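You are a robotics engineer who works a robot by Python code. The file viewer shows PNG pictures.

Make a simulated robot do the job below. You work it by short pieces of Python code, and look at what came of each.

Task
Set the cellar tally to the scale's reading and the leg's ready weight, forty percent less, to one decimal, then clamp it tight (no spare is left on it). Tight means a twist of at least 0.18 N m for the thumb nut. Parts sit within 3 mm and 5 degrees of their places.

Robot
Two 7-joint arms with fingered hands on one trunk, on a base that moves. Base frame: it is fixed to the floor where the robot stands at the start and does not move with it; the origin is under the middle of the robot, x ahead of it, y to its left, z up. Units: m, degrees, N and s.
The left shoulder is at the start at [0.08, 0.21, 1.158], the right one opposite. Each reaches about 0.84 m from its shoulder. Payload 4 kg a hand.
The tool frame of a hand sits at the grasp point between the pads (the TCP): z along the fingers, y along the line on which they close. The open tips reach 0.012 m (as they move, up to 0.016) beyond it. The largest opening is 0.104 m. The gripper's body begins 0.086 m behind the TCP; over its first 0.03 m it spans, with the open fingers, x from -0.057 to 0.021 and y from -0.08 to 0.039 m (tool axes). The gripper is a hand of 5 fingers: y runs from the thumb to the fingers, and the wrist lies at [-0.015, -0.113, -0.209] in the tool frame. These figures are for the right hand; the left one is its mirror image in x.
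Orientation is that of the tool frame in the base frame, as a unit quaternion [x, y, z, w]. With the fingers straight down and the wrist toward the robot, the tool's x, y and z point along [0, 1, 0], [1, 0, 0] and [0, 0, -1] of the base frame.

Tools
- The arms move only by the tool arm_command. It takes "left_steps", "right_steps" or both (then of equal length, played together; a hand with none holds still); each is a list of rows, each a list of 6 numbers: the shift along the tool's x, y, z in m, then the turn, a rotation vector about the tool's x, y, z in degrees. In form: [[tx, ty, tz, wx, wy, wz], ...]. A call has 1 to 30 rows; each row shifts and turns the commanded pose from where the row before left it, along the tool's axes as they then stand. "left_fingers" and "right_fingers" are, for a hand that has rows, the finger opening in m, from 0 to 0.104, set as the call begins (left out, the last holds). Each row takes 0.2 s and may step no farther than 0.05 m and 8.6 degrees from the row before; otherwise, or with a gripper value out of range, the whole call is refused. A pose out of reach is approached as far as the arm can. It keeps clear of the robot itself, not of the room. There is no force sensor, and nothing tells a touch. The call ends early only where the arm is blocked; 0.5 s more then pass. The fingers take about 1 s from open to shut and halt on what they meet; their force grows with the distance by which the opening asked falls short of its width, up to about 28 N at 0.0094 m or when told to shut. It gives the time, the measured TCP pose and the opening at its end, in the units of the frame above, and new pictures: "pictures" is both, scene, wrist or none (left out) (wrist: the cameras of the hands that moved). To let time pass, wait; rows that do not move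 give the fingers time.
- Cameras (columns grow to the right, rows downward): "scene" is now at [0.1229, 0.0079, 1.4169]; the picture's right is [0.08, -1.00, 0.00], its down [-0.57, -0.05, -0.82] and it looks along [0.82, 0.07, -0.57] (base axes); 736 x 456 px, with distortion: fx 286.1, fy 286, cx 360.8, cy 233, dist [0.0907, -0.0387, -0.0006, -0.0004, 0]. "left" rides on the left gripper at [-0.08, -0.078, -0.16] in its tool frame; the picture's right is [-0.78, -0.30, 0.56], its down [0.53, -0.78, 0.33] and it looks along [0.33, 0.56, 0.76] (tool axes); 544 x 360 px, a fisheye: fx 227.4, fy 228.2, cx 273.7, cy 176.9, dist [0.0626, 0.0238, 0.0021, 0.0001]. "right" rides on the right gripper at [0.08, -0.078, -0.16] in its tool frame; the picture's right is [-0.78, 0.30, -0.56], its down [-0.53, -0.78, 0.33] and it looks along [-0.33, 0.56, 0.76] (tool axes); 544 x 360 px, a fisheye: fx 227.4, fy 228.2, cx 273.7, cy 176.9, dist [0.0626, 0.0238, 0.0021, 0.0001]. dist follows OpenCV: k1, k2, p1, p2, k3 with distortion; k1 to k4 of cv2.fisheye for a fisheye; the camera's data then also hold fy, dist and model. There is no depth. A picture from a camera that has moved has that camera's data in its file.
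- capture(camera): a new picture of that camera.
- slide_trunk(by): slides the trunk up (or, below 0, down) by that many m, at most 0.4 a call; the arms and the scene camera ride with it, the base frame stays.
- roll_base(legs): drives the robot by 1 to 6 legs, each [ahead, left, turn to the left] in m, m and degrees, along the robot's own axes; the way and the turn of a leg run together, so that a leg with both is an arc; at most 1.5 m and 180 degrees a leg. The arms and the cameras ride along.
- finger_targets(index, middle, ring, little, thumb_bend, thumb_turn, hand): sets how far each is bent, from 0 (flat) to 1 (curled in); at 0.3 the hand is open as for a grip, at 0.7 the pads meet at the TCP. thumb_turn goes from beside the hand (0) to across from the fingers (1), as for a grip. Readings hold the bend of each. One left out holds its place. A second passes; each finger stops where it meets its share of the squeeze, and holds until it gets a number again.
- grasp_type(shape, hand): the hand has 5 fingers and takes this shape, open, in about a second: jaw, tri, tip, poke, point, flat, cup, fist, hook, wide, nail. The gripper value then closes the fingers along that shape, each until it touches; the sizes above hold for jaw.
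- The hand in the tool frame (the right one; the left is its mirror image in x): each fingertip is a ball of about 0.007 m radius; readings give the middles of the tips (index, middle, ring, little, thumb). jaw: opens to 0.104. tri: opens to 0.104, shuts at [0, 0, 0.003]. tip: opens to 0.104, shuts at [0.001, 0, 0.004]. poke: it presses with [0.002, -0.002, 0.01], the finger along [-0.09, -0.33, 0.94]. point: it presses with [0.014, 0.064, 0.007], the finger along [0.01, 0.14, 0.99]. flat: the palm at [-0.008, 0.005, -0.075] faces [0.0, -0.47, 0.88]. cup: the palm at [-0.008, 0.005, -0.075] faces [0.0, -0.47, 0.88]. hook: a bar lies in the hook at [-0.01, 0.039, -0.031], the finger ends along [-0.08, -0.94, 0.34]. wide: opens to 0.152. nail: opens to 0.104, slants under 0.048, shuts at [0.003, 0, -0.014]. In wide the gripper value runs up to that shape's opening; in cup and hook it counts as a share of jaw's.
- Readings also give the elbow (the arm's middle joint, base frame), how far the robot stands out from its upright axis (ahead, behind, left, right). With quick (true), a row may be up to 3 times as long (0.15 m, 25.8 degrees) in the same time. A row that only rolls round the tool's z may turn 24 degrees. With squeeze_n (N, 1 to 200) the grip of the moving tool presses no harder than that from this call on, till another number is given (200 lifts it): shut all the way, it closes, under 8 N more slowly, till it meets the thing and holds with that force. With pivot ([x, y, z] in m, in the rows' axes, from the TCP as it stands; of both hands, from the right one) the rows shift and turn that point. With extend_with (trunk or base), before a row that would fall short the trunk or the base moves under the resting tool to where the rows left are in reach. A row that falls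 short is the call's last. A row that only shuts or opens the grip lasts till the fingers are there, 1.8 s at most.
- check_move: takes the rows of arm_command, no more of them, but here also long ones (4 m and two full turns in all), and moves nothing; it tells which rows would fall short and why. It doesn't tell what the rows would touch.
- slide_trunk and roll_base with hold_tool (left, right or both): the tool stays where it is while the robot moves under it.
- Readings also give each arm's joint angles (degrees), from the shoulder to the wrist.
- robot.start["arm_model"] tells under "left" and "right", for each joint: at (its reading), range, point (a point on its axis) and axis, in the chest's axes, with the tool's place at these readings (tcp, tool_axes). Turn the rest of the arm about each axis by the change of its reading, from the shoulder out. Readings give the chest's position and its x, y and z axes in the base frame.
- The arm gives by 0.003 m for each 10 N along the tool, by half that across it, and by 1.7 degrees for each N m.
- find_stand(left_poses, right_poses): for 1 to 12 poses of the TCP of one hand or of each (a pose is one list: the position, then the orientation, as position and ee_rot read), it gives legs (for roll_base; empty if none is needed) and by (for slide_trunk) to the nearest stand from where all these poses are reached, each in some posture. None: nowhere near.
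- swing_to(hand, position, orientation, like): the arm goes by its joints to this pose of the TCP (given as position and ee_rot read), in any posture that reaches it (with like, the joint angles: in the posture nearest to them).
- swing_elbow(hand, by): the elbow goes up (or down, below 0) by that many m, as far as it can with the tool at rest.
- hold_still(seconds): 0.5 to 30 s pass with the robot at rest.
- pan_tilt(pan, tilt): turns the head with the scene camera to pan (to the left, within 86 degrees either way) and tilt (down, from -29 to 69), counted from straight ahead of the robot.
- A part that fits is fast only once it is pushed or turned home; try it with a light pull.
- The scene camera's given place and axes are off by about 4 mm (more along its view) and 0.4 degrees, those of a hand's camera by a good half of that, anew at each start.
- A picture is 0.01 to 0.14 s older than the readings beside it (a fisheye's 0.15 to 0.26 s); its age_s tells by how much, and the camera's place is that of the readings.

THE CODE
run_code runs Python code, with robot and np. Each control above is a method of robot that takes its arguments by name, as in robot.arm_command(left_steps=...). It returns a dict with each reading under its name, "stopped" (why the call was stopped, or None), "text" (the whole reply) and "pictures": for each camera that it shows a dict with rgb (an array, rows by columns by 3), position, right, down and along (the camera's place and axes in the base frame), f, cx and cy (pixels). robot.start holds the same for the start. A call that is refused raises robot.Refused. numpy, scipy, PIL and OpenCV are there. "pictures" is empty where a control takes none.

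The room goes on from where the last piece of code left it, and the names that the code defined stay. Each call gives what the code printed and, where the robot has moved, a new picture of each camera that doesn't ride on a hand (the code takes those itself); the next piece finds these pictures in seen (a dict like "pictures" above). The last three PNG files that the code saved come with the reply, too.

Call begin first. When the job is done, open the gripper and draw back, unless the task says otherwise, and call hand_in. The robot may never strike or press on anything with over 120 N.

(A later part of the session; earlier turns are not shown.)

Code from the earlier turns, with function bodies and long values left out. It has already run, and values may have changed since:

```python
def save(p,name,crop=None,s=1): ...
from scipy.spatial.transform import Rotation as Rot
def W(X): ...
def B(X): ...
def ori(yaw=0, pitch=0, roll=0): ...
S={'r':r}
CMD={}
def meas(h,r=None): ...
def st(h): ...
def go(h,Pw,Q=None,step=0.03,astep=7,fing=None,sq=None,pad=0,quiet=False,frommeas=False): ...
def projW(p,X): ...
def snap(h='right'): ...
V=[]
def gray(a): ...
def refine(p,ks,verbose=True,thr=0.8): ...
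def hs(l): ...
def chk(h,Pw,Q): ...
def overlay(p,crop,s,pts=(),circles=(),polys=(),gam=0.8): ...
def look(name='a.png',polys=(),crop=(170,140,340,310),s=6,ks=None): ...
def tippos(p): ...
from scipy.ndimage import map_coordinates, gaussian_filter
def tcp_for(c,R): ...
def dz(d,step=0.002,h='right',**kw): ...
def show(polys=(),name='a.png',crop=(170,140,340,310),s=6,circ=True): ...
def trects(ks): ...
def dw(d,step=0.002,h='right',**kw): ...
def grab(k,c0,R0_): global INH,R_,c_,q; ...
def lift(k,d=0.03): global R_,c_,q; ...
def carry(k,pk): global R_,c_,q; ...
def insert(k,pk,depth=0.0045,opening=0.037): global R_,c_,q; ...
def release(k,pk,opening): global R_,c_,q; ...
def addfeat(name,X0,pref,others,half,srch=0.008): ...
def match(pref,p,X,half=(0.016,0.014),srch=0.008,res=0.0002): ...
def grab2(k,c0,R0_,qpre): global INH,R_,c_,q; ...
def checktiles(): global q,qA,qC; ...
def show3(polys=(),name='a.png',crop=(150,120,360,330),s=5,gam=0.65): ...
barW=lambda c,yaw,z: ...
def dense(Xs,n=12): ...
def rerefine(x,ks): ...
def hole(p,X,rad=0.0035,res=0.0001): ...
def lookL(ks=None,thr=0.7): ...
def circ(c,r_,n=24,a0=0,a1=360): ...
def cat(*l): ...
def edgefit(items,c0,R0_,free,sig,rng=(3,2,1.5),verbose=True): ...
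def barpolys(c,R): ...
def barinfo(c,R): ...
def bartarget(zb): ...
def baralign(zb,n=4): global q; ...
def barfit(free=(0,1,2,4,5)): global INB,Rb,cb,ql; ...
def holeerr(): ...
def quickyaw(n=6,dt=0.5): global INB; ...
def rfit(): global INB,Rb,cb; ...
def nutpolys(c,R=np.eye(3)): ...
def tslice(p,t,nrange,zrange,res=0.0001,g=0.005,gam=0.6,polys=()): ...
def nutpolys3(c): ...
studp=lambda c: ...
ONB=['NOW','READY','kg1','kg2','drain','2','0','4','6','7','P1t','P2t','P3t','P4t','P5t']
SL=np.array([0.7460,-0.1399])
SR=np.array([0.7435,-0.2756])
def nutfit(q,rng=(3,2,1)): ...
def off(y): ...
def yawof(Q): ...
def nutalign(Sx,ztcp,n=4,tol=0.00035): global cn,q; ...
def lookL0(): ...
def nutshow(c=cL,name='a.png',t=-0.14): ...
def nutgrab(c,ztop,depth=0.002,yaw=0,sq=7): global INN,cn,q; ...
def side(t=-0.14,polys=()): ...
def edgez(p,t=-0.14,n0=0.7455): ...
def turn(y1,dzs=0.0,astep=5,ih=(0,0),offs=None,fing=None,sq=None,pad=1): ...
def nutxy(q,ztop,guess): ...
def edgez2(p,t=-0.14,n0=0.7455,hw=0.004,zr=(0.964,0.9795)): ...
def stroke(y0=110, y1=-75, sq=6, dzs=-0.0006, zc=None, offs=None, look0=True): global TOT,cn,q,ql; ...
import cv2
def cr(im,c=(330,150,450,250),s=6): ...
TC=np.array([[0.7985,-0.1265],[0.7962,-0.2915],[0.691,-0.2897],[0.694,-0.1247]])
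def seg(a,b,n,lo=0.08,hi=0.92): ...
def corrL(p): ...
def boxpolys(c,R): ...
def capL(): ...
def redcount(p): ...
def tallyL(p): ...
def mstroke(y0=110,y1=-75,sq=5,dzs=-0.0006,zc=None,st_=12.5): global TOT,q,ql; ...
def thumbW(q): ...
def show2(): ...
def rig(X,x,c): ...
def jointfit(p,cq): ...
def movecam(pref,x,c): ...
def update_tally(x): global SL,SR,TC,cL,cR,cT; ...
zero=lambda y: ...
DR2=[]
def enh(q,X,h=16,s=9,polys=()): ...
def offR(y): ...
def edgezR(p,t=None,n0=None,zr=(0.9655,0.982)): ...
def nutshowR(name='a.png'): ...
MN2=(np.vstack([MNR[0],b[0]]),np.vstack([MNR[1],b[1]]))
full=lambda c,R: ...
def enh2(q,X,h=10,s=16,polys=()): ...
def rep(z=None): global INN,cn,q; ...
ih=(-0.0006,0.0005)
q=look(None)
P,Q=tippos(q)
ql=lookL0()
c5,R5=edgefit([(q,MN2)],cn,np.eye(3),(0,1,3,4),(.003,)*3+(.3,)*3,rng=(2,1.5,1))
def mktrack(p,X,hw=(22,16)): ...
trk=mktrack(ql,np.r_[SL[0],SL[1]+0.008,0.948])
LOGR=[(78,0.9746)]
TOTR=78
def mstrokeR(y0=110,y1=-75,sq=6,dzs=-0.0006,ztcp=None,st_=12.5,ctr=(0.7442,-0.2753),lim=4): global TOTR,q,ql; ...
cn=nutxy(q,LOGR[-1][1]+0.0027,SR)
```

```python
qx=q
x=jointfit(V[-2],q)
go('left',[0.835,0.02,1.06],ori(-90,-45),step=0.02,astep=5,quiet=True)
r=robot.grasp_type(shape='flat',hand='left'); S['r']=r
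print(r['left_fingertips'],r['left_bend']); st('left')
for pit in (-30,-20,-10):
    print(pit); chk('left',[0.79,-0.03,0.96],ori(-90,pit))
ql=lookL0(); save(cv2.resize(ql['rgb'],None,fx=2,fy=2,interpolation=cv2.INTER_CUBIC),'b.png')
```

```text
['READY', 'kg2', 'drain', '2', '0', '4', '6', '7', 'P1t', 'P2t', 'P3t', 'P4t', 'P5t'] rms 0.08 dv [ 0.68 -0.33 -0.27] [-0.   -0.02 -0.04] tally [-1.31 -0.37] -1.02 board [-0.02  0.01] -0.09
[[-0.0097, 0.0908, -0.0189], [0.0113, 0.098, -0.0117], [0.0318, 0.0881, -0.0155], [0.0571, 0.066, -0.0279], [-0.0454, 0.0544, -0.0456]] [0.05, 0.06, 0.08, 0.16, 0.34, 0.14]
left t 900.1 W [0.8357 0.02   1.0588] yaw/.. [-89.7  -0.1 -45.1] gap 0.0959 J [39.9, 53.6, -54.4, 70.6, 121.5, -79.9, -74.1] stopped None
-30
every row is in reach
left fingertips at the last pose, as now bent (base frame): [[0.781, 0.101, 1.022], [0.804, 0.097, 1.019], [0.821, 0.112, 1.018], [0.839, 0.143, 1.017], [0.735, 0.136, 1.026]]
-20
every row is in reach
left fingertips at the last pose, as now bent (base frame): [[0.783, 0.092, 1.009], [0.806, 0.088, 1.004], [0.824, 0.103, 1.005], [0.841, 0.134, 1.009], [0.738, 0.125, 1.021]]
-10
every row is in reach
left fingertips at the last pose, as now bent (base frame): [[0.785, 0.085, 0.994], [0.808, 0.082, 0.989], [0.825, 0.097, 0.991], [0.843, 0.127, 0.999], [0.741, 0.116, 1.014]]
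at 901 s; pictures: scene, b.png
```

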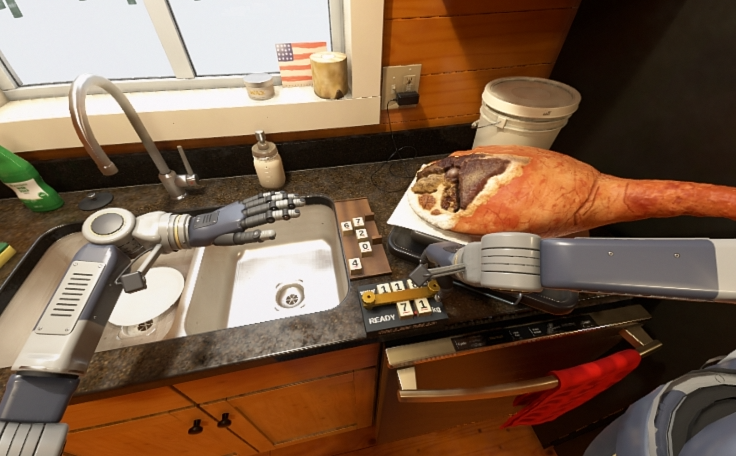

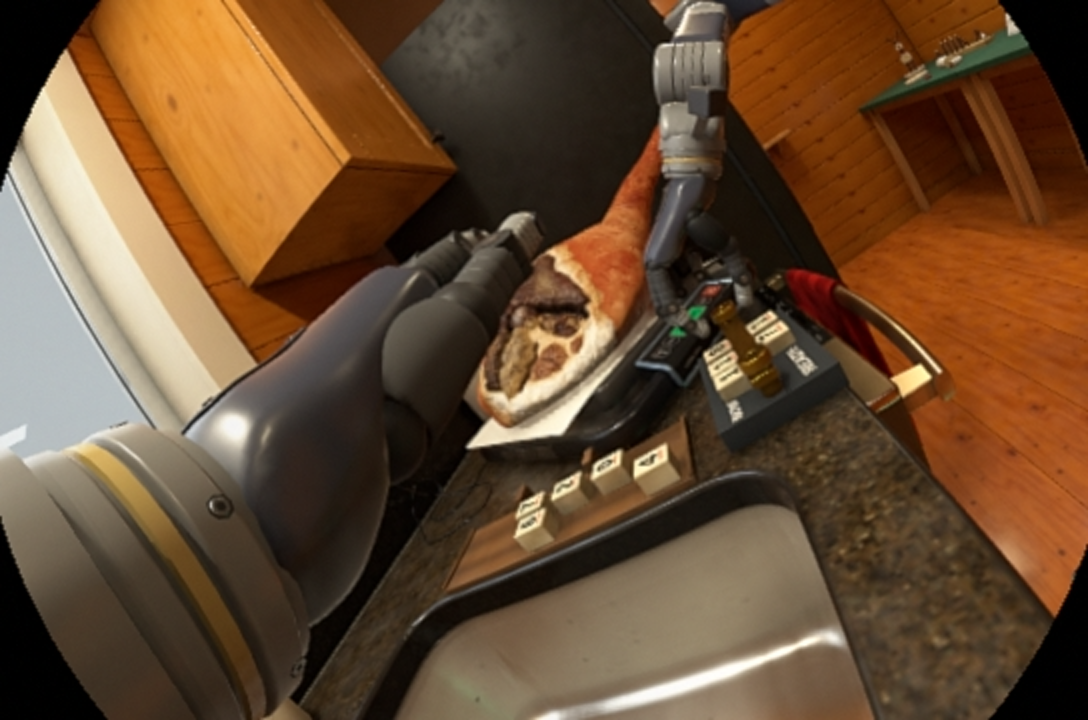

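```python
update_tally(x[6:9]); print(SL,SR,TC)
r=robot.finger_targets(index=0.10,middle=0.0,ring=0.0,little=0.0,thumb_bend=0.34,thumb_turn=0.1,hand='left'); S['r']=r
print(r['left_fingertips'],r['left_bend'])
def ltips(Q,tipW):
    tp=np.array(S['r']['left_fingertips']); P=B(np.array(tipW))-Q@tp[0]
    return W(P),[W(P+Q@a) for a in list(tp)+[np.array([-0.08,-0.078,-0.16]),np.array([0.015,-0.113,-0.209]),np.array([0,-0.052,-0.1])]]
for o in [ori(-90,-15),ori(-100,-15),ori(-100,-18,-8),ori(-100,-18,8)]:
    a,b=ltips(o,[0.786,-0.140,0.945]); print(a); print(np.round(b,3))
```

```text
[ 0.7446 -0.1395] [ 0.7414 -0.2752] [[ 0.7972 -0.1264]
 [ 0.7941 -0.2914]
 [ 0.6889 -0.2891]
 [ 0.6927 -0.1241]]
[[-0.0095, 0.0855, -0.0128], [0.0107, 0.1061, -0.0194], [0.0316, 0.0965, -0.0236], [0.0552, 0.0751, -0.036], [-0.0939, 0.005, -0.0515]] [0.1, 0.0, 0.01, 0.01, 0.33, 0.13]
[ 0.7955 -0.0607  0.9105]
[[ 0.786 -0.14   0.945]
 [ 0.806 -0.158  0.957]
 [ 0.827 -0.148  0.958]
 [ 0.851 -0.124  0.965]
 [ 0.702 -0.052  0.962]
 [ 0.716  0.056  1.045]
 [ 0.81   0.103  1.083]
 [ 0.796  0.015  0.994]]
[ 0.8091 -0.0636  0.9105]
[[ 0.786 -0.14   0.945]
 [ 0.803 -0.161  0.957]
 [ 0.825 -0.155  0.958]
 [ 0.853 -0.135  0.965]
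 [ 0.718 -0.039  0.962]
 [ 0.751  0.065  1.045]
 [ 0.852  0.095  1.083]
 [ 0.822  0.011  0.994]]
[ 0.8069 -0.0655  0.9053]
[[ 0.786 -0.14   0.945]
 [ 0.803 -0.162  0.955]
 [ 0.826 -0.156  0.953]
 [ 0.855 -0.138  0.955]
 [ 0.725 -0.036  0.968]
 [ 0.773  0.069  1.042]
 [ 0.88   0.095  1.065]
 [ 0.834  0.011  0.983]]
[ 0.8105 -0.0653  0.9078]
[[ 0.786 -0.14   0.945]
 [ 0.802 -0.16   0.96 ]
 [ 0.824 -0.152  0.964]
 [ 0.849 -0.131  0.972]
 [ 0.713 -0.041  0.945]
 [ 0.731  0.07   1.024]
 [ 0.826  0.107  1.072]
 [ 0.811  0.016  0.986]]
at 902 s; pictures: scene
```

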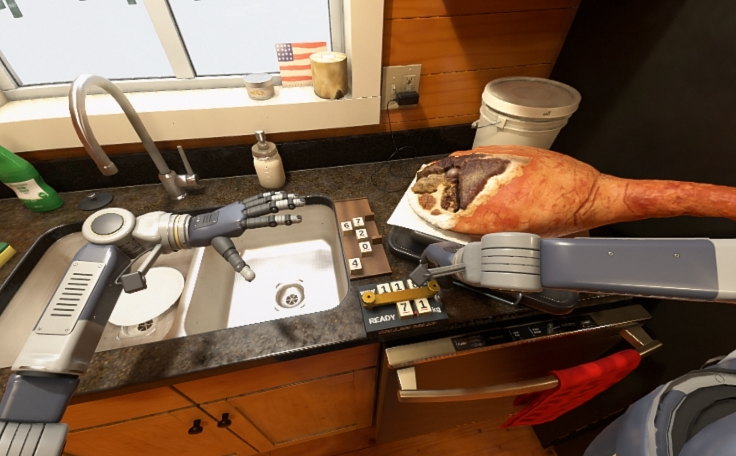

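```python
QL=ori(-100,-15); a,b=ltips(QL,[0.787,-0.138,0.945]); PLH=a
r=chk('left',PLH+[0,0.0,0.05],QL)
go('left',PLH+[0,0.05,0.11],QL,step=0.015,astep=4,quiet=True)
go('left',PLH+[0,0.0,0.035],QL,step=0.012,pad=1)
def ltipsW():
    P,Q=meas('left'); return np.array([W(P+Q@np.array(a)) for a in S['r']['left_fingertips']])
q=look(None); ql=lookL0(); lt=ltipsW(); print(lt,S['r']['left_elbow'])
uv=projW(q,lt[0])[0].astype(int)
save(hs([overlay(q,(max(uv[0]-70,0),uv[1]-60,max(uv[0]-70,0)+140,uv[1]+80),5,circles=[(B(t_),0.007) for t_ in lt],polys=[np.array([B(np.r_[c_,0.938]) for c_ in TC])]),overlay(ql,(0,0,544,360),2,circles=[(B(t_),0.007) for t_ in lt],polys=[np.array([B(np.r_[c_,0.938]) for c_ in TC])])[:, 300:]]),'a.png')
```

```text
every row is in reach
left fingertips at the last pose, as now bent (base frame): [[0.798, 0.065, 0.995], [0.819, 0.049, 1.007], [0.84, 0.061, 1.009], [0.86, 0.087, 1.014], [0.706, 0.146, 1.012]]
left t 906.3 W [ 0.8114 -0.0605  0.9451] yaw/.. [-99.8   2.5 -14.9] gap 0.1434 J [25.9, 61.0, -70.4, 69.9, 103.1, -73.1, -67.9] stopped None
refine ['NOW', 'READY', 'kg2', 'drain', '2', '0', '6', '7', 'P1t', 'P2t', 'P3t', 'P4t', 'P5t'] dv [ 0.5  -0.41 -0.19] [ 0.01 -0.03 -0.06] rms 0.09
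vis TCP [ 0.7431 -0.2753  0.975 ] [-0.29 -0.05  0.17] cmd [ 0.7437 -0.2768  0.9699] gap 0.0388 tips [0.0082 0.0262 0.0045] [-0.0006 -0.0266  0.003 ]
[[ 0.7881 -0.1368  0.9797]
 [ 0.8048 -0.1583  0.9914]
 [ 0.8272 -0.1517  0.993 ]
 [ 0.8546 -0.1323  0.9994]
 [ 0.7174  0.0036  0.9997]] [0.5293, 0.4387, 1.0759]
at 907 s; pictures: scene, a.png
```

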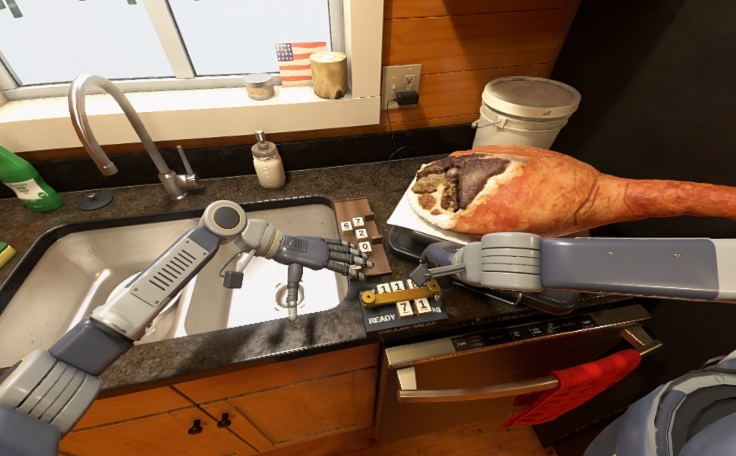

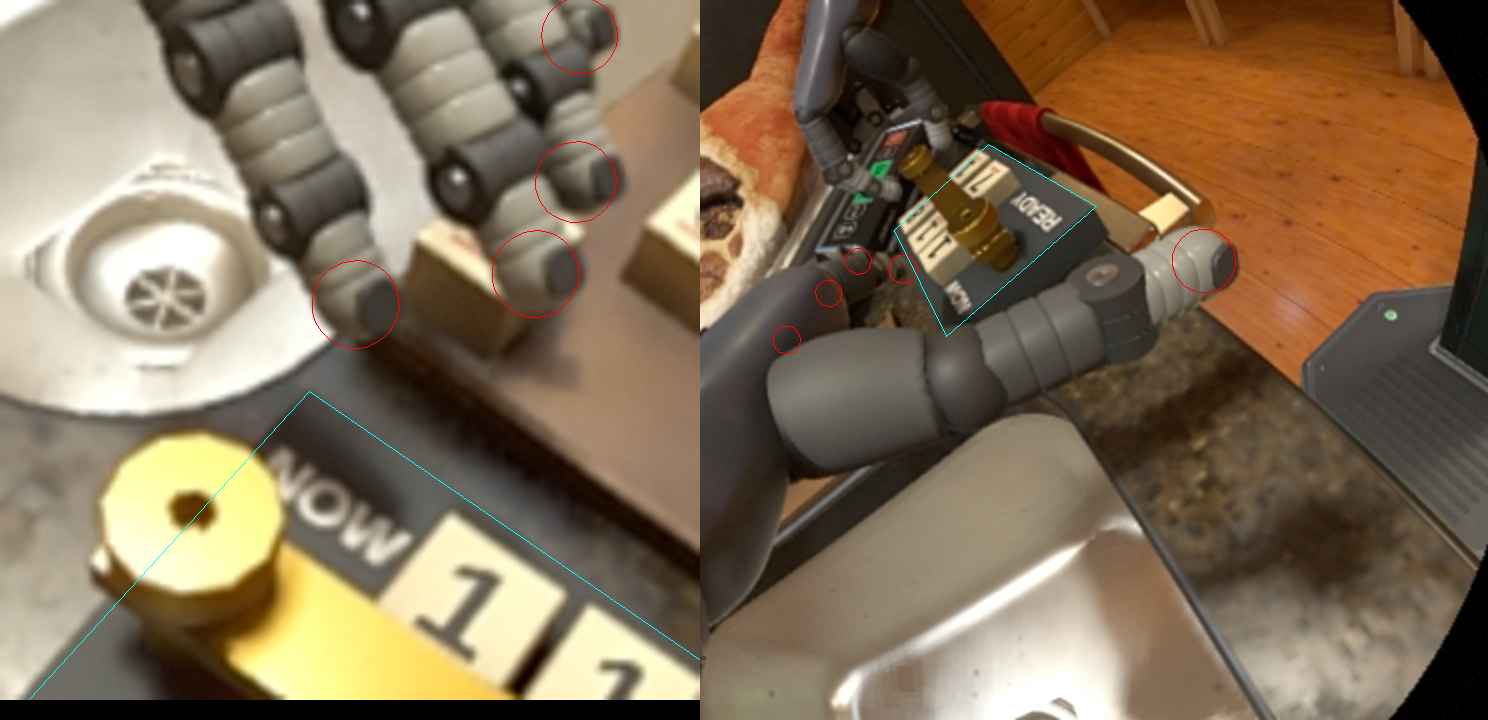

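```python
dw([-0.0015,-0.002,-0.028],step=0.006,h='left')
for i in range(7):
    dz(-0.002,step=0.001,h='left'); r=S['r']; lt=ltipsW()
    P0,Q0=CMD['left']; Pm,Qm=meas('left')
    print('cmd tip z',W(P0+Q0@np.array([-0.0095,0.0855,-0.0128]))[2].round(4),'tip',lt[0],'mid',lt[1][2].round(4),'bend',r['left_bend'][:2],'dP',(W(Pm-P0)*1000).round(1),'dR',np.degrees(Rot.from_matrix(Q0.T@Qm).as_rotvec()).round(2))
q=look(None); ql=lookL0(); lt=ltipsW()
uv=projW(q,lt[0])[0].astype(int)
def showL():
    save(hs([overlay(q,(max(uv[0]-70,0),uv[1]-60,max(uv[0]-70,0)+140,uv[1]+80),5,circles=[(B(t_),0.007) for t_ in lt],polys=[np.array([B(np.r_[c_,0.938]) for c_ in TC])]),overlay(ql,(220,40,360,180),5,circles=[(B(t_),0.007) for t_ in lt[:1]],polys=[np.array([B(np.r_[c_,0.938]) for c_ in TC])],gam=0.6)]),'a.png')
showL()
```

```text
cmd tip z 0.95 tip [ 0.7883 -0.1387  0.9497] mid 0.9614 bend [0.1, 0.0] dP [ 2.9  1.2 -0.4] dR [-0.06 -0.04  0.09]
cmd tip z 0.948 tip [ 0.7868 -0.1389  0.9484] mid 0.9601 bend [0.1, 0.0] dP [1.5 1.1 0.3] dR [-0.06  0.07  0.1 ]
cmd tip z 0.946 tip [ 0.7866 -0.1384  0.9463] mid 0.958 bend [0.1, 0.0] dP [1.3 1.5 0.2] dR [-0.06  0.07  0.1 ]
cmd tip z 0.944 tip [ 0.7889 -0.1384  0.9446] mid 0.9563 bend [0.1, 0.0] dP [3.6 1.5 0.5] dR [-0.06  0.07  0.1 ]
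cmd tip z 0.942 tip [ 0.7856 -0.139   0.9438] mid 0.9552 bend [0.1, 0.0] dP [1.7 1.4 1.4] dR [-0.06 -0.04  0.09]
cmd tip z 0.94 tip [ 0.785  -0.1411  0.9469] mid 0.9533 bend [0.06, 0.0] dP [0.8 2.  1.3] dR [-0.17 -0.05  0.09]
cmd tip z 0.938 tip [ 0.7852 -0.1396  0.9435] mid 0.9545 bend [0.11, 0.0] dP [ 0.7 -0.1  3.9] dR [-0.54  0.17  0.11]
refine ['READY', 'kg2', '2', '0', '6', '7', 'P1t', 'P2t', 'P3t', 'P4t', 'P5t'] dv [ 0.68 -0.23 -0.3 ] [ 0.01 -0.   -0.05] rms 0.09
vis TCP [ 0.7429 -0.2754  0.975 ] [-0.29 -0.04  0.19] cmd [ 0.7437 -0.2768  0.9699] gap 0.0388 tips [0.0082 0.0262 0.0045] [-0.0006 -0.0266  0.003 ]
at 917 s; pictures: scene, a.png
```

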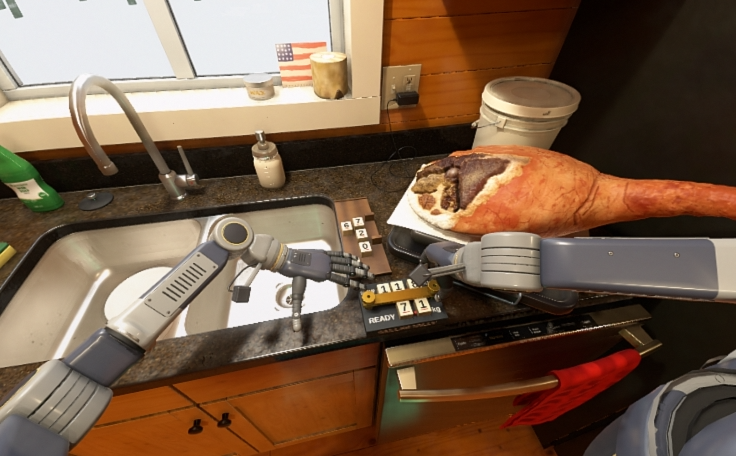

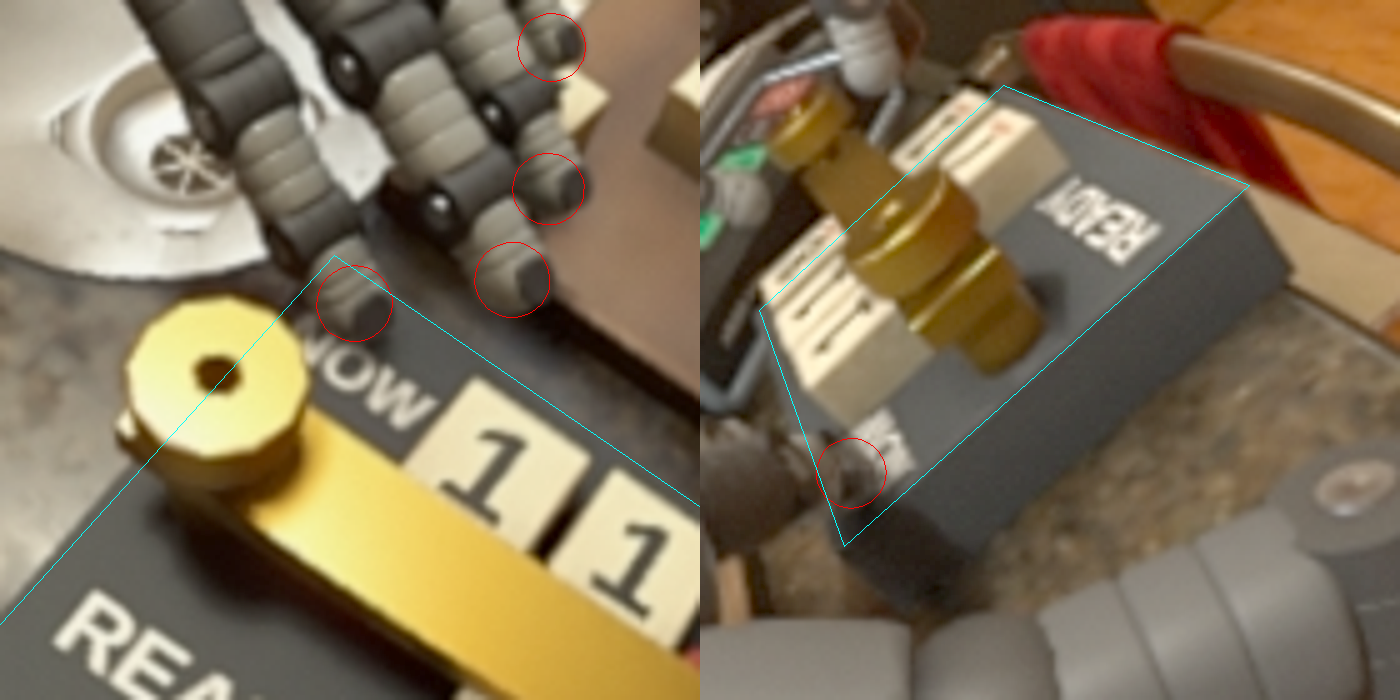

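```python
trkA=mktrack(ql,np.r_[SL[0]-0.005,SL[1]+0.008,0.945],hw=(20,14))
trkB=mktrack(ql,np.array([0.712,-0.205,0.946]),hw=(13,10))
def shifted(p,m):
    p=dict(p); p['cx']=p['cx']+m[0]; p['cy']=p['cy']+m[1]; return p
def hR(p): return float(edgezR(shifted(p,trkB(p,12)),zr=(0.9655,0.978)))
def hL(p):
    zs,v=edgez2(shifted(p,trkA(p,12)),SL[1],SL[0],zr=(0.962,0.9735)); return float(zs[v.argmax()].round(4))
print(hR(ql),hL(ql))
def lag():
    P0,Q0=CMD['right']; Pm,Qm=meas('right'); return np.degrees(Rot.from_matrix(Qm@Q0.T).as_rotvec()[2])
def strokeR2(y0=110,y1=-75,sq=6,dzs=-0.0006,ztcp=None,st_=12.5,ctr=None,lim=5,fing=0.0):
    global TOTR,q,ql
    ctr=SR+[0.0005,0] if ctr is None else ctr
    P,Q=tippos(q); dw([ctr[0]-W(P)[0],ctr[1]-W(P)[1],0]); 
    if not turn(y0,dzs=ztcp-P[2],astep=8,offs=offR): return False
    go('right',None,fing=fing,sq=sq,pad=1,quiet=True); g0=S['r']['right_finger_gap']
    n=int(np.ceil((y0-y1)/st_)); out=[]; ok=True
    for y in np.linspace(y0,y1,n+1)[1:]:
        if not turn(y,dzs=dzs/n,astep=7,pad=0,offs=offR): ok=False; break
        lg=lag(); ql=capL(); m=trkA(ql); m2=trkB(ql); out.append((m[0],m2[0],lg))
        if np.hypot(m[0],m[1])>lim or np.hypot(m2[0],m2[1])>lim: print('ALARM at',y,m,m2); ok=False; break
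    TOTR+=y0-y
    print(' '.join('%.1f/%.1f/%.2f'%m for m in out)); print('gap',g0,S['r']['right_finger_gap'],'Lbend',S['r']['left_bend'][0])
    go('right',None,fing=0.038,pad=1,quiet=True)
    if not ok: return False
    turn(0,astep=8,offs=offR); q=look(None); ql=lookL0(); LOGR.append((float(TOTR),hR(ql))); print(LOGR[-1],np.round(trkA(ql),2),np.round(trkB(ql),2))
    return True
for i in range(3):
    ok=strokeR2(ztcp=0.9748-0.0005*i,st_=23.5)
    if not ok: break
cn=nutxy(q,0.9745,SR); print(W(cn)); nutshowR()
```

```text
0.9753 0.9712
-1.0/-0.8/-0.11 -1.9/-1.3/-0.06 -1.0/-0.8/0.22 -1.0/-0.7/0.00 -1.0/-0.7/0.20 0.1/0.1/-0.14 -0.9/-1.2/-0.00 -0.9/-1.1/0.17
gap 0.0201 0.0183 Lbend 0.08
refine ['READY', 'kg2', '2', '0', '6', '7', 'P1t', 'P2t', 'P3t', 'P4t', 'P5t'] dv [0.27 0.21 0.9 ] [0.01 0.02 0.01] rms 0.1
vis TCP [ 0.7425 -0.275   0.9752] [-0.29 -0.16  0.17] cmd [ 0.7428 -0.2766  0.9691] gap 0.0368 tips [0.0095 0.0254 0.0041] [ 0.0003 -0.0266  0.0032]
(633.0, 0.971) [-1.41 -2.49  0.86] [-1.04 -2.26  0.97]
-0.9/-1.1/-0.11 -1.0/-0.9/-0.17 -0.8/-0.6/0.22 -0.8/-1.0/0.00 -0.8/-1.0/0.11 -1.0/-0.7/-0.14 -0.7/-0.4/-0.11 -0.5/-0.9/-0.17
gap 0.0201 0.0179 Lbend 0.08
refine ['READY', 'kg2', '2', '0', '6', '7', 'P1t', 'P2t', 'P3t', 'P4t', 'P5t'] dv [-0.31 -0.19  0.15] [-0.01  0.04 -0.05] rms 0.09
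vis TCP [ 0.7419 -0.2758  0.9728] [ 0.04 -0.43  0.52] cmd [ 0.7422 -0.2768  0.9676] gap 0.0368 tips [0.0085 0.0262 0.0052] [-0.0003 -0.0278  0.0032]
(818.0, 0.9708) [-1.32 -2.35  0.87] [-0.92 -2.13  0.98]
-1.0/-0.6/0.00 -1.0/-0.7/0.17 -1.0/-0.7/-0.03 -1.1/-0.7/0.26 -0.9/-0.7/-0.05 -1.0/-0.6/0.34 -1.6/-0.9/0.25 -0.9/-0.3/0.31
gap 0.0186 0.0178 Lbend 0.09
refine ['READY', 'kg2', '2', '0', '6', '7', 'P1t', 'P2t', 'P3t', 'P4t', 'P5t'] dv [ 1.29 -0.41  0.3 ] [ 0.01 -0.01 -0.03] rms 0.09
vis TCP [ 0.7431 -0.2744  0.9754] [-0.14 -0.28  0.4 ] cmd [ 0.7422 -0.2763  0.968 ] gap 0.0378 tips [0.0085 0.0275 0.0046] [-0.0005 -0.0274  0.003 ]
(1003.0, 0.9705) [-1.17 -2.25  0.85] [-0.73 -2.09  0.96]
[ 0.7416 -0.2753  0.9745]
at 979 s; pictures: scene, a.png
```

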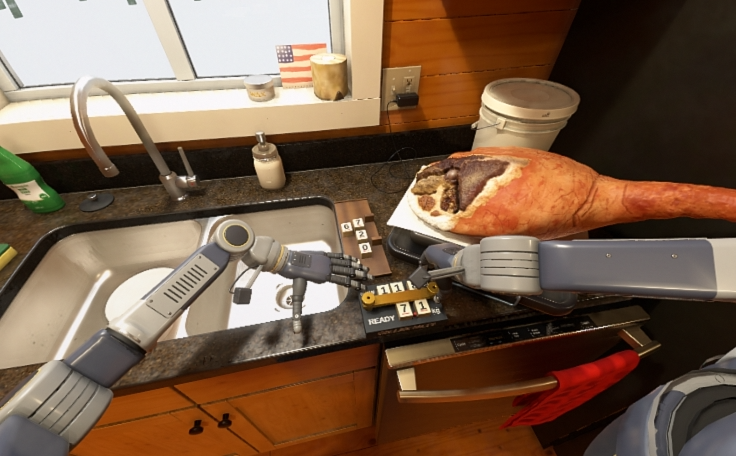

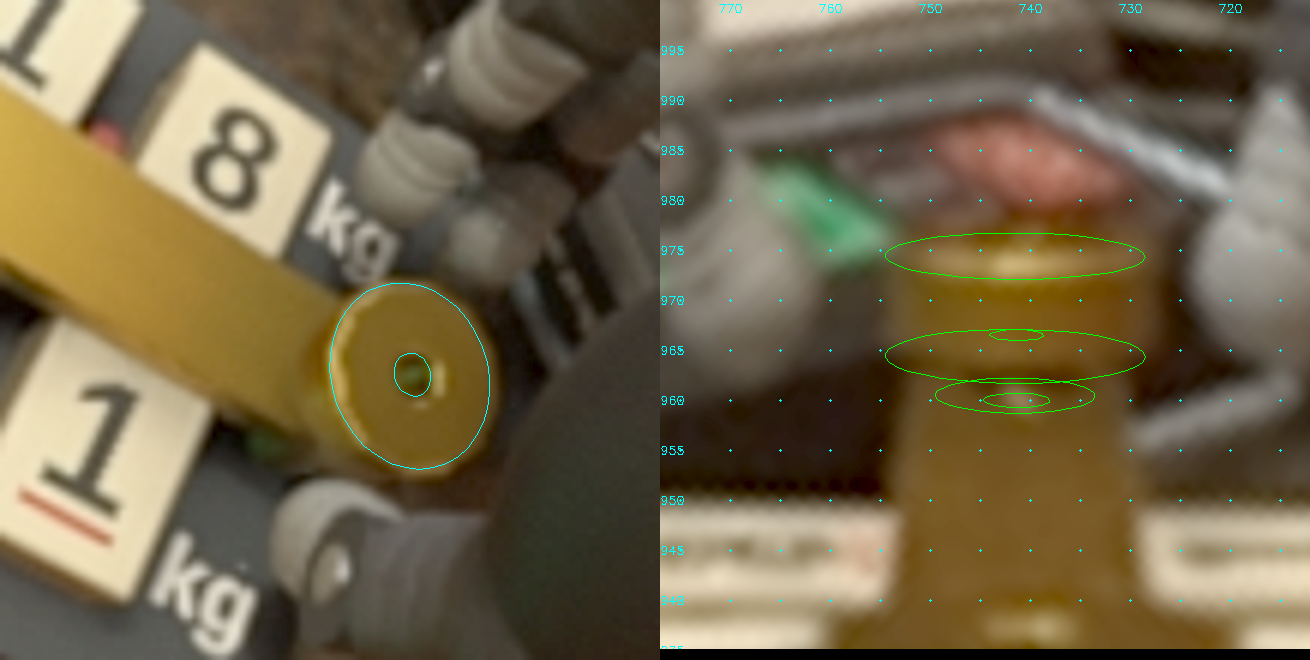

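```python
def polar(q,cW,rs,angs):
    X=np.array([[cW[0]+r_*np.cos(a),cW[1]+r_*np.sin(a),cW[2]] for r_ in rs for a in angs]); m=projW(q,X)
    im=np.sqrt(q['rgb'].astype(np.float32))
    return np.stack([map_coordinates(im[...,k],[m[:,1],m[:,0]],order=3).reshape(len(rs),len(angs)) for k in range(3)],-1)
def phase(q,cW,verbose=False):
    # angle (mod 30) of the 12-gon's corners in the work frame
    rs=np.arange(0.0098,0.0152,0.0002); angs=np.radians(np.arange(0,360,1.5))
    I=polar(q,cW,rs,angs)
    from scipy.ndimage import gaussian_filter1d as gf
    lo=gf(I,8,axis=1,mode='wrap'); hi=I-lo; G=np.gradient(lo,axis=0)/0.2
    num=-(hi*G).sum((0,2)); den=(G*G).sum((0,2)); d=num/(den+0.15*np.median(den))   # radial shift mm
    d=np.clip(d,-0.35,0.35); z=(d*np.exp(12j*angs)).mean()*2
    return round(float(np.degrees(np.angle(z))/12%30),1),round(float(abs(z)),3)
for d in DR2:
    qq=d[3]; out=[]
    for g,zt in (((0.7453,-0.2371),0.973),((0.7446,-0.1393),0.9745)):
        uv=projW(qq,np.r_[g,zt])[0]
        if 25<uv[0]<520 and 25<uv[1]<335:
            out.append(phase(qq,np.r_[g,zt-0.0005]))
        else: out.append(None)
    print(d[0],out)
print(W(meas('right')[0]),W(CMD['right'][0]),S['r']['chest position'] if 'chest position' in S['r'] else '')
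```

```text
0 [(4.0, 0.135), (1.5, 0.139)]
30 [(3.9, 0.088), (2.6, 0.087)]
60 [(5.6, 0.072), (29.8, 0.097)]
90 [(20.3, 0.014), (2.9, 0.076)]
115 [(5.7, 0.033), (8.1, 0.061)]
90 [(4.5, 0.03), (0.5, 0.098)]
60 [(6.6, 0.017), (0.7, 0.088)]
30 [(4.8, 0.096), (3.9, 0.085)]
0 [(3.9, 0.158), (1.1, 0.123)]
-30 [(9.3, 0.056), (2.4, 0.157)]
-60 [(6.7, 0.076), (2.4, 0.167)]
-80 [(7.3, 0.126), None]
-40 [(7.6, 0.052), (3.0, 0.153)]
0 [(3.9, 0.132), (1.2, 0.124)]
[ 0.7424 -0.274   0.9764] [ 0.7422 -0.2763  0.968 ] [0.3252, 0.033, 1.2314]
at 979 s; pictures: none, as the robot has not moved
```

```python
def lstate():
    P0,Q0=CMD['left']; Pm,Qm=meas('left'); lt=ltipsW()
    print('L tip',lt[0],'bend',S['r']['left_bend'][0],'dP',(W(Pm-P0)*1000).round(1),'dR',np.degrees(Rot.from_matrix(Q0.T@Qm).as_rotvec()).round(2),'chest',S['r']['chest position'][2])
lstate()
def nutphase(S_,zt):
    c=W(nutxy(q,zt,S_)); return phase(q,np.r_[S_*0.5+c[:2]*0.5,zt-0.0005])
ph=nutphase(SR,0.9745); print(ph)
for i in range(2):
    ok=strokeR2(y0=112,y1=-78,ztcp=0.9738-0.0003*i,st_=19,sq=9)
    if not ok: break
    ph2=nutphase(SR,0.974); print('phase',ph2,'turned mod30',round((ph[0]-ph2[0])%30,1),'expected',190%30); ph=ph2; lstate()
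cn=nutxy(q,0.9735,SR); print(W(cn)); nutshowR()
```

```text
L tip [ 0.7873 -0.1408  0.9437] bend 0.09 dP [2.  1.2 1.7] dR [-0.42  0.19 -0.  ] chest 1.2314
(12.3, 0.154)
-1.4/-0.8/0.12 -1.0/-0.6/0.25 -1.0/-0.5/0.12 -1.0/-0.6/-0.01 -0.9/-0.7/0.25 -0.8/-0.4/-0.26 -1.0/-0.6/-0.08 -0.8/-0.5/-0.27 -0.9/-0.9/0.30 -1.0/-0.7/-0.11
gap 0.0189 0.0171 Lbend 0.09
refine ['READY', 'kg2', '2', '0', '6', '7', 'P1t', 'P2t', 'P3t', 'P4t', 'P5t'] dv [0.15 0.72 0.11] [ 0.01 -0.02  0.03] rms 0.09
vis TCP [ 0.7418 -0.2752  0.9742] [ 0.21 -0.39  0.6 ] cmd [ 0.7411 -0.2771  0.9658] gap 0.0379 tips [0.0084 0.0266 0.0043] [ 0.0014 -0.027   0.0027]
(1193.0, 0.9702) [-1.31 -2.33  0.87] [-0.73 -2.07  0.96]
phase (6.2, 0.122) turned mod30 6.1 expected 10
L tip [ 0.7886 -0.1395  0.9436] bend 0.09 dP [2.3 0.9 2.4] dR [-0.54  0.17  0.11] chest 1.2343
-1.1/-0.8/0.01 -0.9/-0.5/0.37 -1.0/-0.7/0.01 -1.0/-0.7/0.39 -1.0/-0.9/0.15 -1.0/-0.7/0.48 -1.0/-0.8/0.56 -1.1/-0.7/0.24 -1.0/-0.7/0.30 -1.2/-1.1/0.11
gap 0.019 0.0185 Lbend 0.09
refine ['READY', 'kg2', '2', '0', '6', '7', 'P1t', 'P2t', 'P3t', 'P4t', 'P5t'] dv [-0.87  0.34 -1.11] [-0.01  0.01  0.02] rms 0.09
vis TCP [ 0.7416 -0.2754  0.973 ] [ 0.24 -0.39  0.8 ] cmd [ 0.7412 -0.2771  0.9645] gap 0.0381 tips [0.0083 0.0258 0.0046] [ 0.0005 -0.0267  0.0032]
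(1383.0, 0.9691) [-0.97 -2.13  0.88] [-0.67 -1.99  0.96]
phase (27.6, 0.14) turned mod30 8.6 expected 10
L tip [ 0.7884 -0.1401  0.9439] bend 0.09 dP [2.2 0.7 2.5] dR [-0.53  0.05  0.1 ] chest 1.2319
[ 0.741  -0.2765  0.9735]
at 1022 s; pictures: scene, a.png
```

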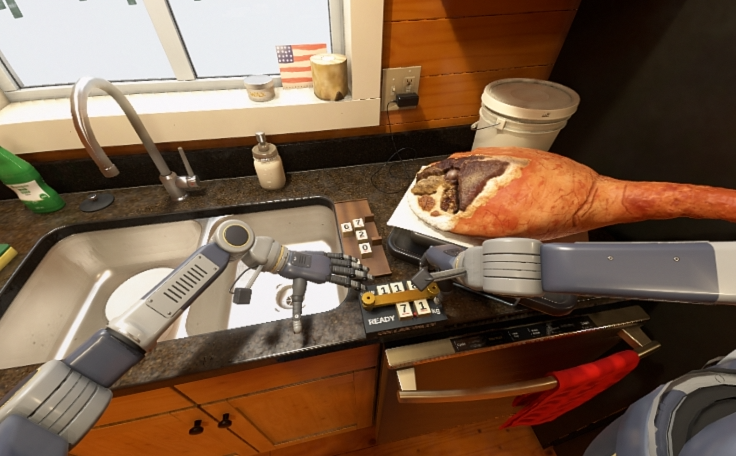

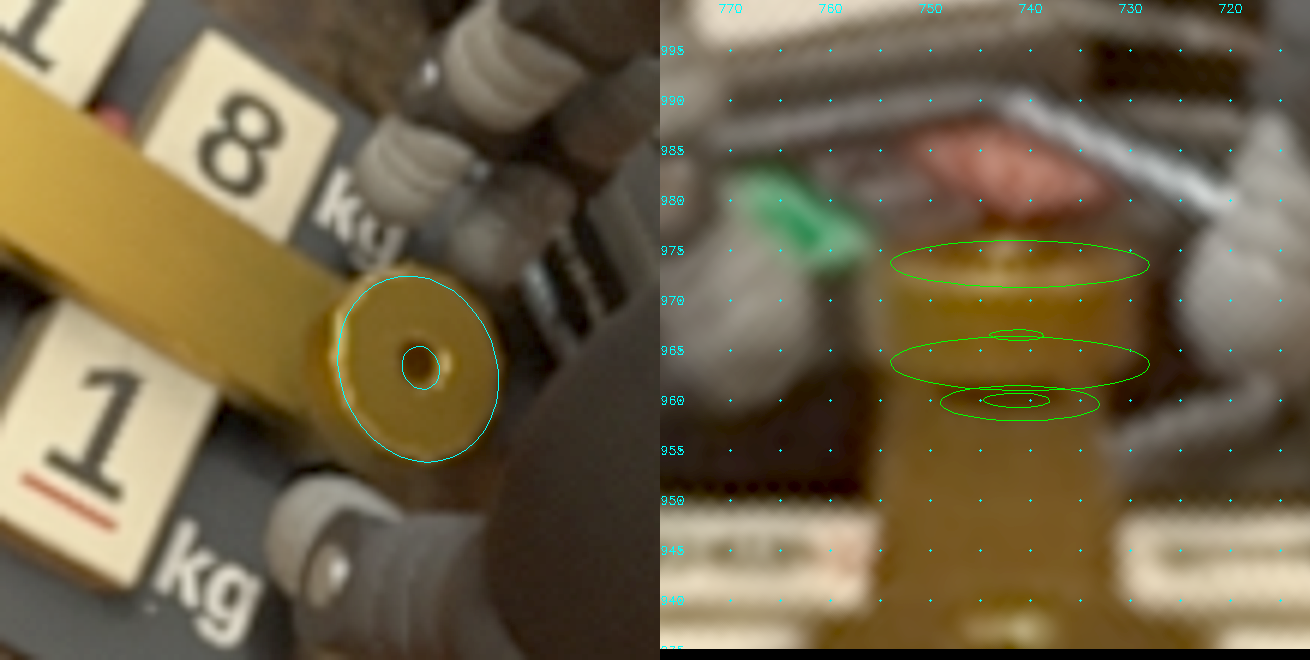

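```python
def resync(yaw=0):
    global q
    P,Q=tippos(q); Pm,Qm=meas('right')
    CMD['right']=(P-B(offR(yaw)),Qm); go('right',None,ori(yaw),pad=1,quiet=True); q=look(None)
resync()
ph=nutphase(SR,0.9735); print(ph)
ok=strokeR2(y0=112,y1=-78,ztcp=0.9730,dzs=-0.0004,st_=12,sq=12)
ph2=nutphase(SR,0.9733); print('phase',ph2,'turned mod30',round((ph[0]-ph2[0])%30,1),'expected',190%30); ph=ph2; lstate()
cn=nutxy(q,0.9733,SR); print(W(cn)); nutshowR()
```

```text
refine ['READY', 'kg2', '2', '0', '6', '7', 'P1t', 'P2t', 'P3t', 'P4t', 'P5t'] dv [ 0.63 -0.47  0.85] [-0.02  0.04  0.09] rms 0.09
vis TCP [ 0.7416 -0.2753  0.9726] [0.19 0.36 0.05] cmd [ 0.7411 -0.2775  0.973 ] gap 0.0381 tips [0.0083 0.0258 0.0046] [ 0.0005 -0.0267  0.0032]
(28.8, 0.089)
-1.0/-0.6/0.10 -0.7/-0.3/0.25 -1.1/-0.7/0.40 -1.0/-0.5/-0.01 -1.0/-0.6/0.29 -1.0/-0.5/0.46 -1.0/-0.7/0.11 -1.0/-0.7/0.35 -0.9/-0.7/0.23 -1.2/-1.2/0.10 -1.2/-0.7/0.30 -1.1/-0.7/0.37 -1.2/-0.8/0.45 -1.0/-0.6/0.06 -1.2/-0.5/0.17 -0.9/-0.5/0.36
gap 0.0184 0.0171 Lbend 0.09
refine ['READY', 'kg2', '2', '0', '6', '7', 'P1t', 'P2t', 'P3t', 'P4t', 'P5t'] dv [1.44 0.25 0.9 ] [-0.01  0.03  0.15] rms 0.11
vis TCP [ 0.7427 -0.275   0.9732] [0.24 0.51 0.05] cmd [ 0.7414 -0.2774  0.973 ] gap 0.0382 tips [0.0078 0.0257 0.0034] [-0.0013 -0.0269  0.0022]
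(1573.0, 0.9688) [-1.01 -2.15  0.88] [-0.65 -2.03  0.95]
phase (8.5, 0.134) turned mod30 20.3 expected 10
L tip [ 0.7881 -0.1403  0.9436] bend 0.09 dP [2.2 0.7 2.4] dR [-0.53  0.05  0.1 ] chest 1.2318
[ 0.7411 -0.2749  0.9733]
at 1046 s; pictures: scene, a.png
```

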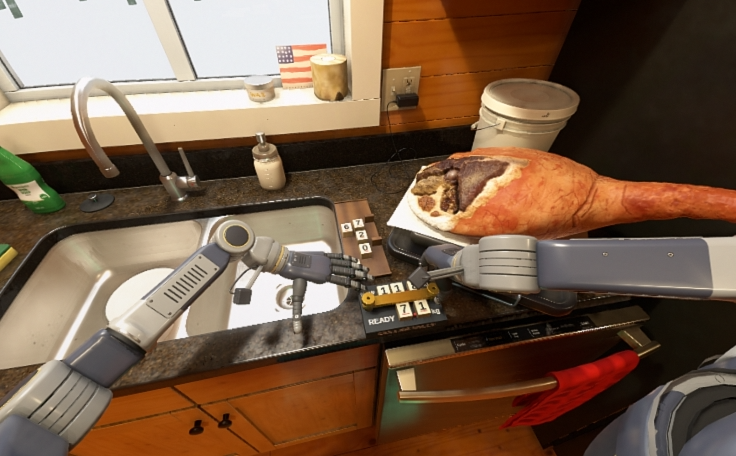

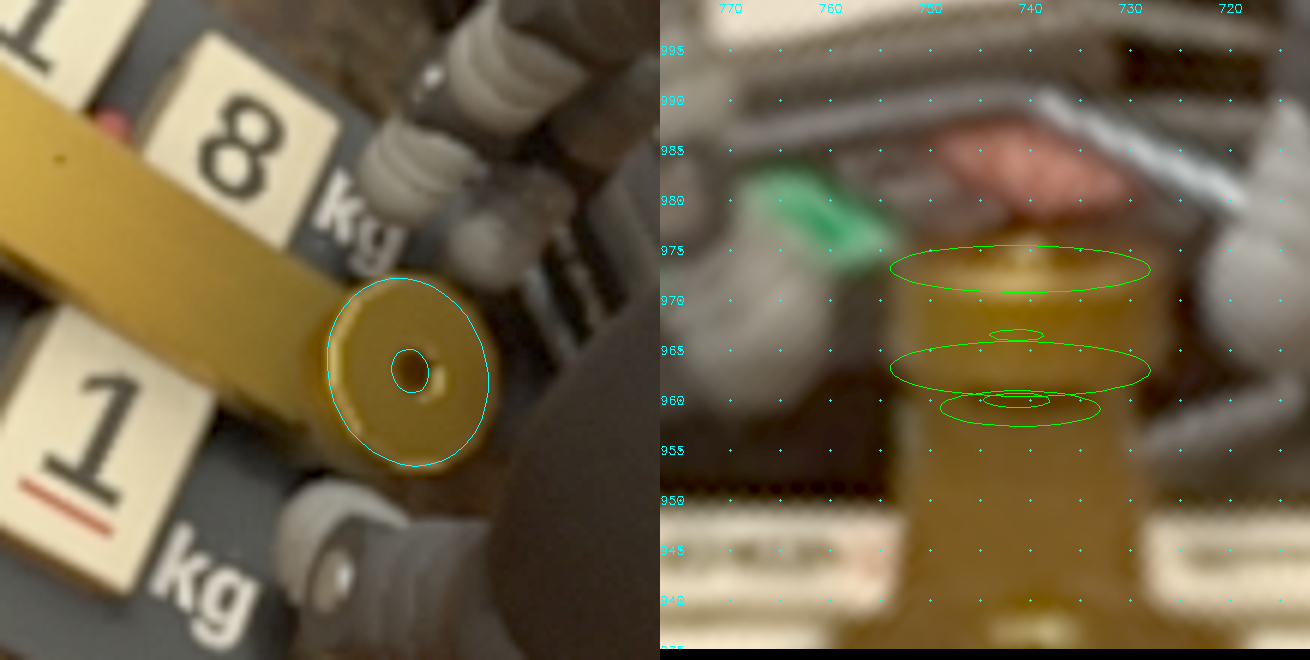

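```python
def phase_avg(S_,zt,n=2):
    global q
    zs=[]
    for i in range(n):
        q=refine(snap(),ONB,verbose=False); a,m=phase(q,np.r_[S_,zt-0.0005]); zs.append(m*np.exp(12j*np.radians(a)))
    z=np.mean(zs); return round(float(np.degrees(np.angle(z))/12%30),1)
def nudge(S_,y0,y1,sq,offs,zt=0.973,ztcp=0.9712,nst=4,yh=0,hold=0,dzs=0.0):
    global q,ql,PH
    P,Q=tippos(q); dw([S_[0]+0.0003-W(P)[0],S_[1]-W(P)[1],ztcp-P[2]])
    if y0!=yh: turn(y0,astep=7,offs=offs)
    l0=lag()
    go('right',None,fing=0.0,sq=sq,pad=2,quiet=True); out=[(y0,lag()-l0,S['r']['right_finger_gap'],0,0)]
    for y in np.linspace(y0,y1,nst+1)[1:]:
        turn(y,astep=3,pad=1,offs=offs,dzs=dzs/nst); lg=lag()-l0; ql=capL(); m=trkA(ql); m2=trkB(ql); out.append((y,lg,S['r']['right_finger_gap'],m[0],m2[0]))
        if abs(m[0]+1)>4 or abs(m2[0]+0.7)>4: print('ALARM'); break
    tp=np.array(S['r']['right_fingertips'])[[0,1,4]]
    go('right',None,fing=0.038,pad=2,quiet=True); S['r']=robot.hold_still(seconds=0.5); l1=lag()-l0
    turn(yh,astep=7,offs=offs)
    p2=phase_avg(S_,zt); d=(PH-p2+5)%30-5; PH=p2
    print('sq',sq,'hand',y0-y,'nut',round(d,1),'phase',p2,'| released lag %.2f |'%l1,' '.join('%d:%.2f/%.4f/%.1f/%.1f'%o for o in out)); print('    tips',tp.ravel())
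    return d
PH=phase_avg(SR,0.973); print(PH)
d=nudge(SR,10,-10,8,offR)
d=nudge(SR,10,-10,12,offR)
```

```text
8.5
sq 8 hand 20.0 nut -0.9 phase 9.4 | released lag -0.13 | 10:-0.16/0.0204/0.0/0.0 5:-0.12/0.0188/-1.2/-0.7 0:0.05/0.0187/-0.9/-0.9 -5:-0.09/0.0201/-1.4/-0.7 -10:0.04/0.0197/-0.7/-0.7
    tips [ 0.0081  0.0138  0.0042 -0.0085  0.0162  0.0033  0.0039 -0.016   0.0019]
sq 12 hand 20.0 nut 6.7 phase 2.7 | released lag -0.03 | 10:-0.16/0.0185/0.0/0.0 5:0.30/0.0179/-0.9/-0.6 0:0.30/0.0181/-1.0/-0.6 -5:0.16/0.0181/-0.9/-0.6 -10:0.37/0.0185/-0.9/-0.6
    tips [ 0.0084  0.0141  0.0041 -0.0081  0.0152  0.0042 -0.0012 -0.0191  0.0032]
at 1069 s; pictures: scene
```

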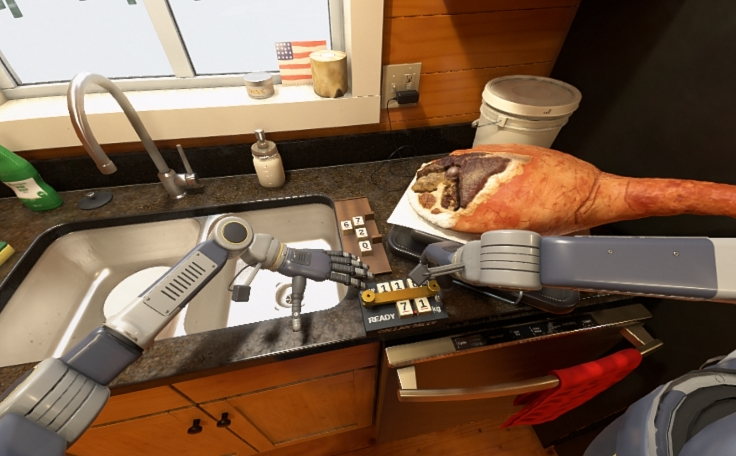

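```python
d=nudge(SR,12,-12,20,offR)
d=nudge(SR,12,-12,20,offR)
lstate()
q=look(None); ql=lookL0(); cn=nutxy(q,0.973,SR); print(W(cn),hR(ql)); nutshowR()
```

```text
sq 20 hand 24.0 nut 10.8 phase 21.9 | released lag 0.09 | 12:-0.10/0.0189/0.0/0.0 6:0.28/0.0181/-1.3/-0.7 0:0.29/0.0172/-1.4/-0.7 -6:0.58/0.0169/-1.2/-0.8 -12:0.66/0.0169/-1.4/-0.7
    tips [ 0.0085  0.0129  0.0037 -0.0094  0.0158  0.004  -0.0024 -0.0169  0.0017]
sq 20 hand 24.0 nut 2.8 phase 19.1 | released lag 0.10 | 12:-0.16/0.0171/0.0/0.0 6:-0.13/0.0171/-0.7/-0.8 0:-0.12/0.0170/-1.0/-0.6 -6:0.02/0.0163/-0.8/-0.3 -12:0.42/0.0156/-0.6/-0.2
    tips [ 0.0087  0.0119  0.0039 -0.0081  0.0158  0.004  -0.0039 -0.0169  0.0016]
L tip [ 0.789  -0.1413  0.9435] bend 0.08 dP [2.3 0.6 2.4] dR [-0.42  0.07 -0.02] chest 1.2261
refine ['READY', 'kg2', '2', '0', '6', '7', 'P1t', 'P2t', 'P3t', 'P4t', 'P5t'] dv [ 0.59 -1.05 -0.44] [-0.08  0.06  0.04] rms 0.11
vis TCP [ 0.7406 -0.2754  0.9705] [ 0.05  0.43 -0.17] cmd [ 0.7412 -0.2776  0.9706] gap 0.0385 tips [0.0093 0.0256 0.0044] [-0.0016 -0.027   0.0038]
[ 0.7421 -0.277   0.973 ] 0.9696
at 1093 s; pictures: scene, a.png
```

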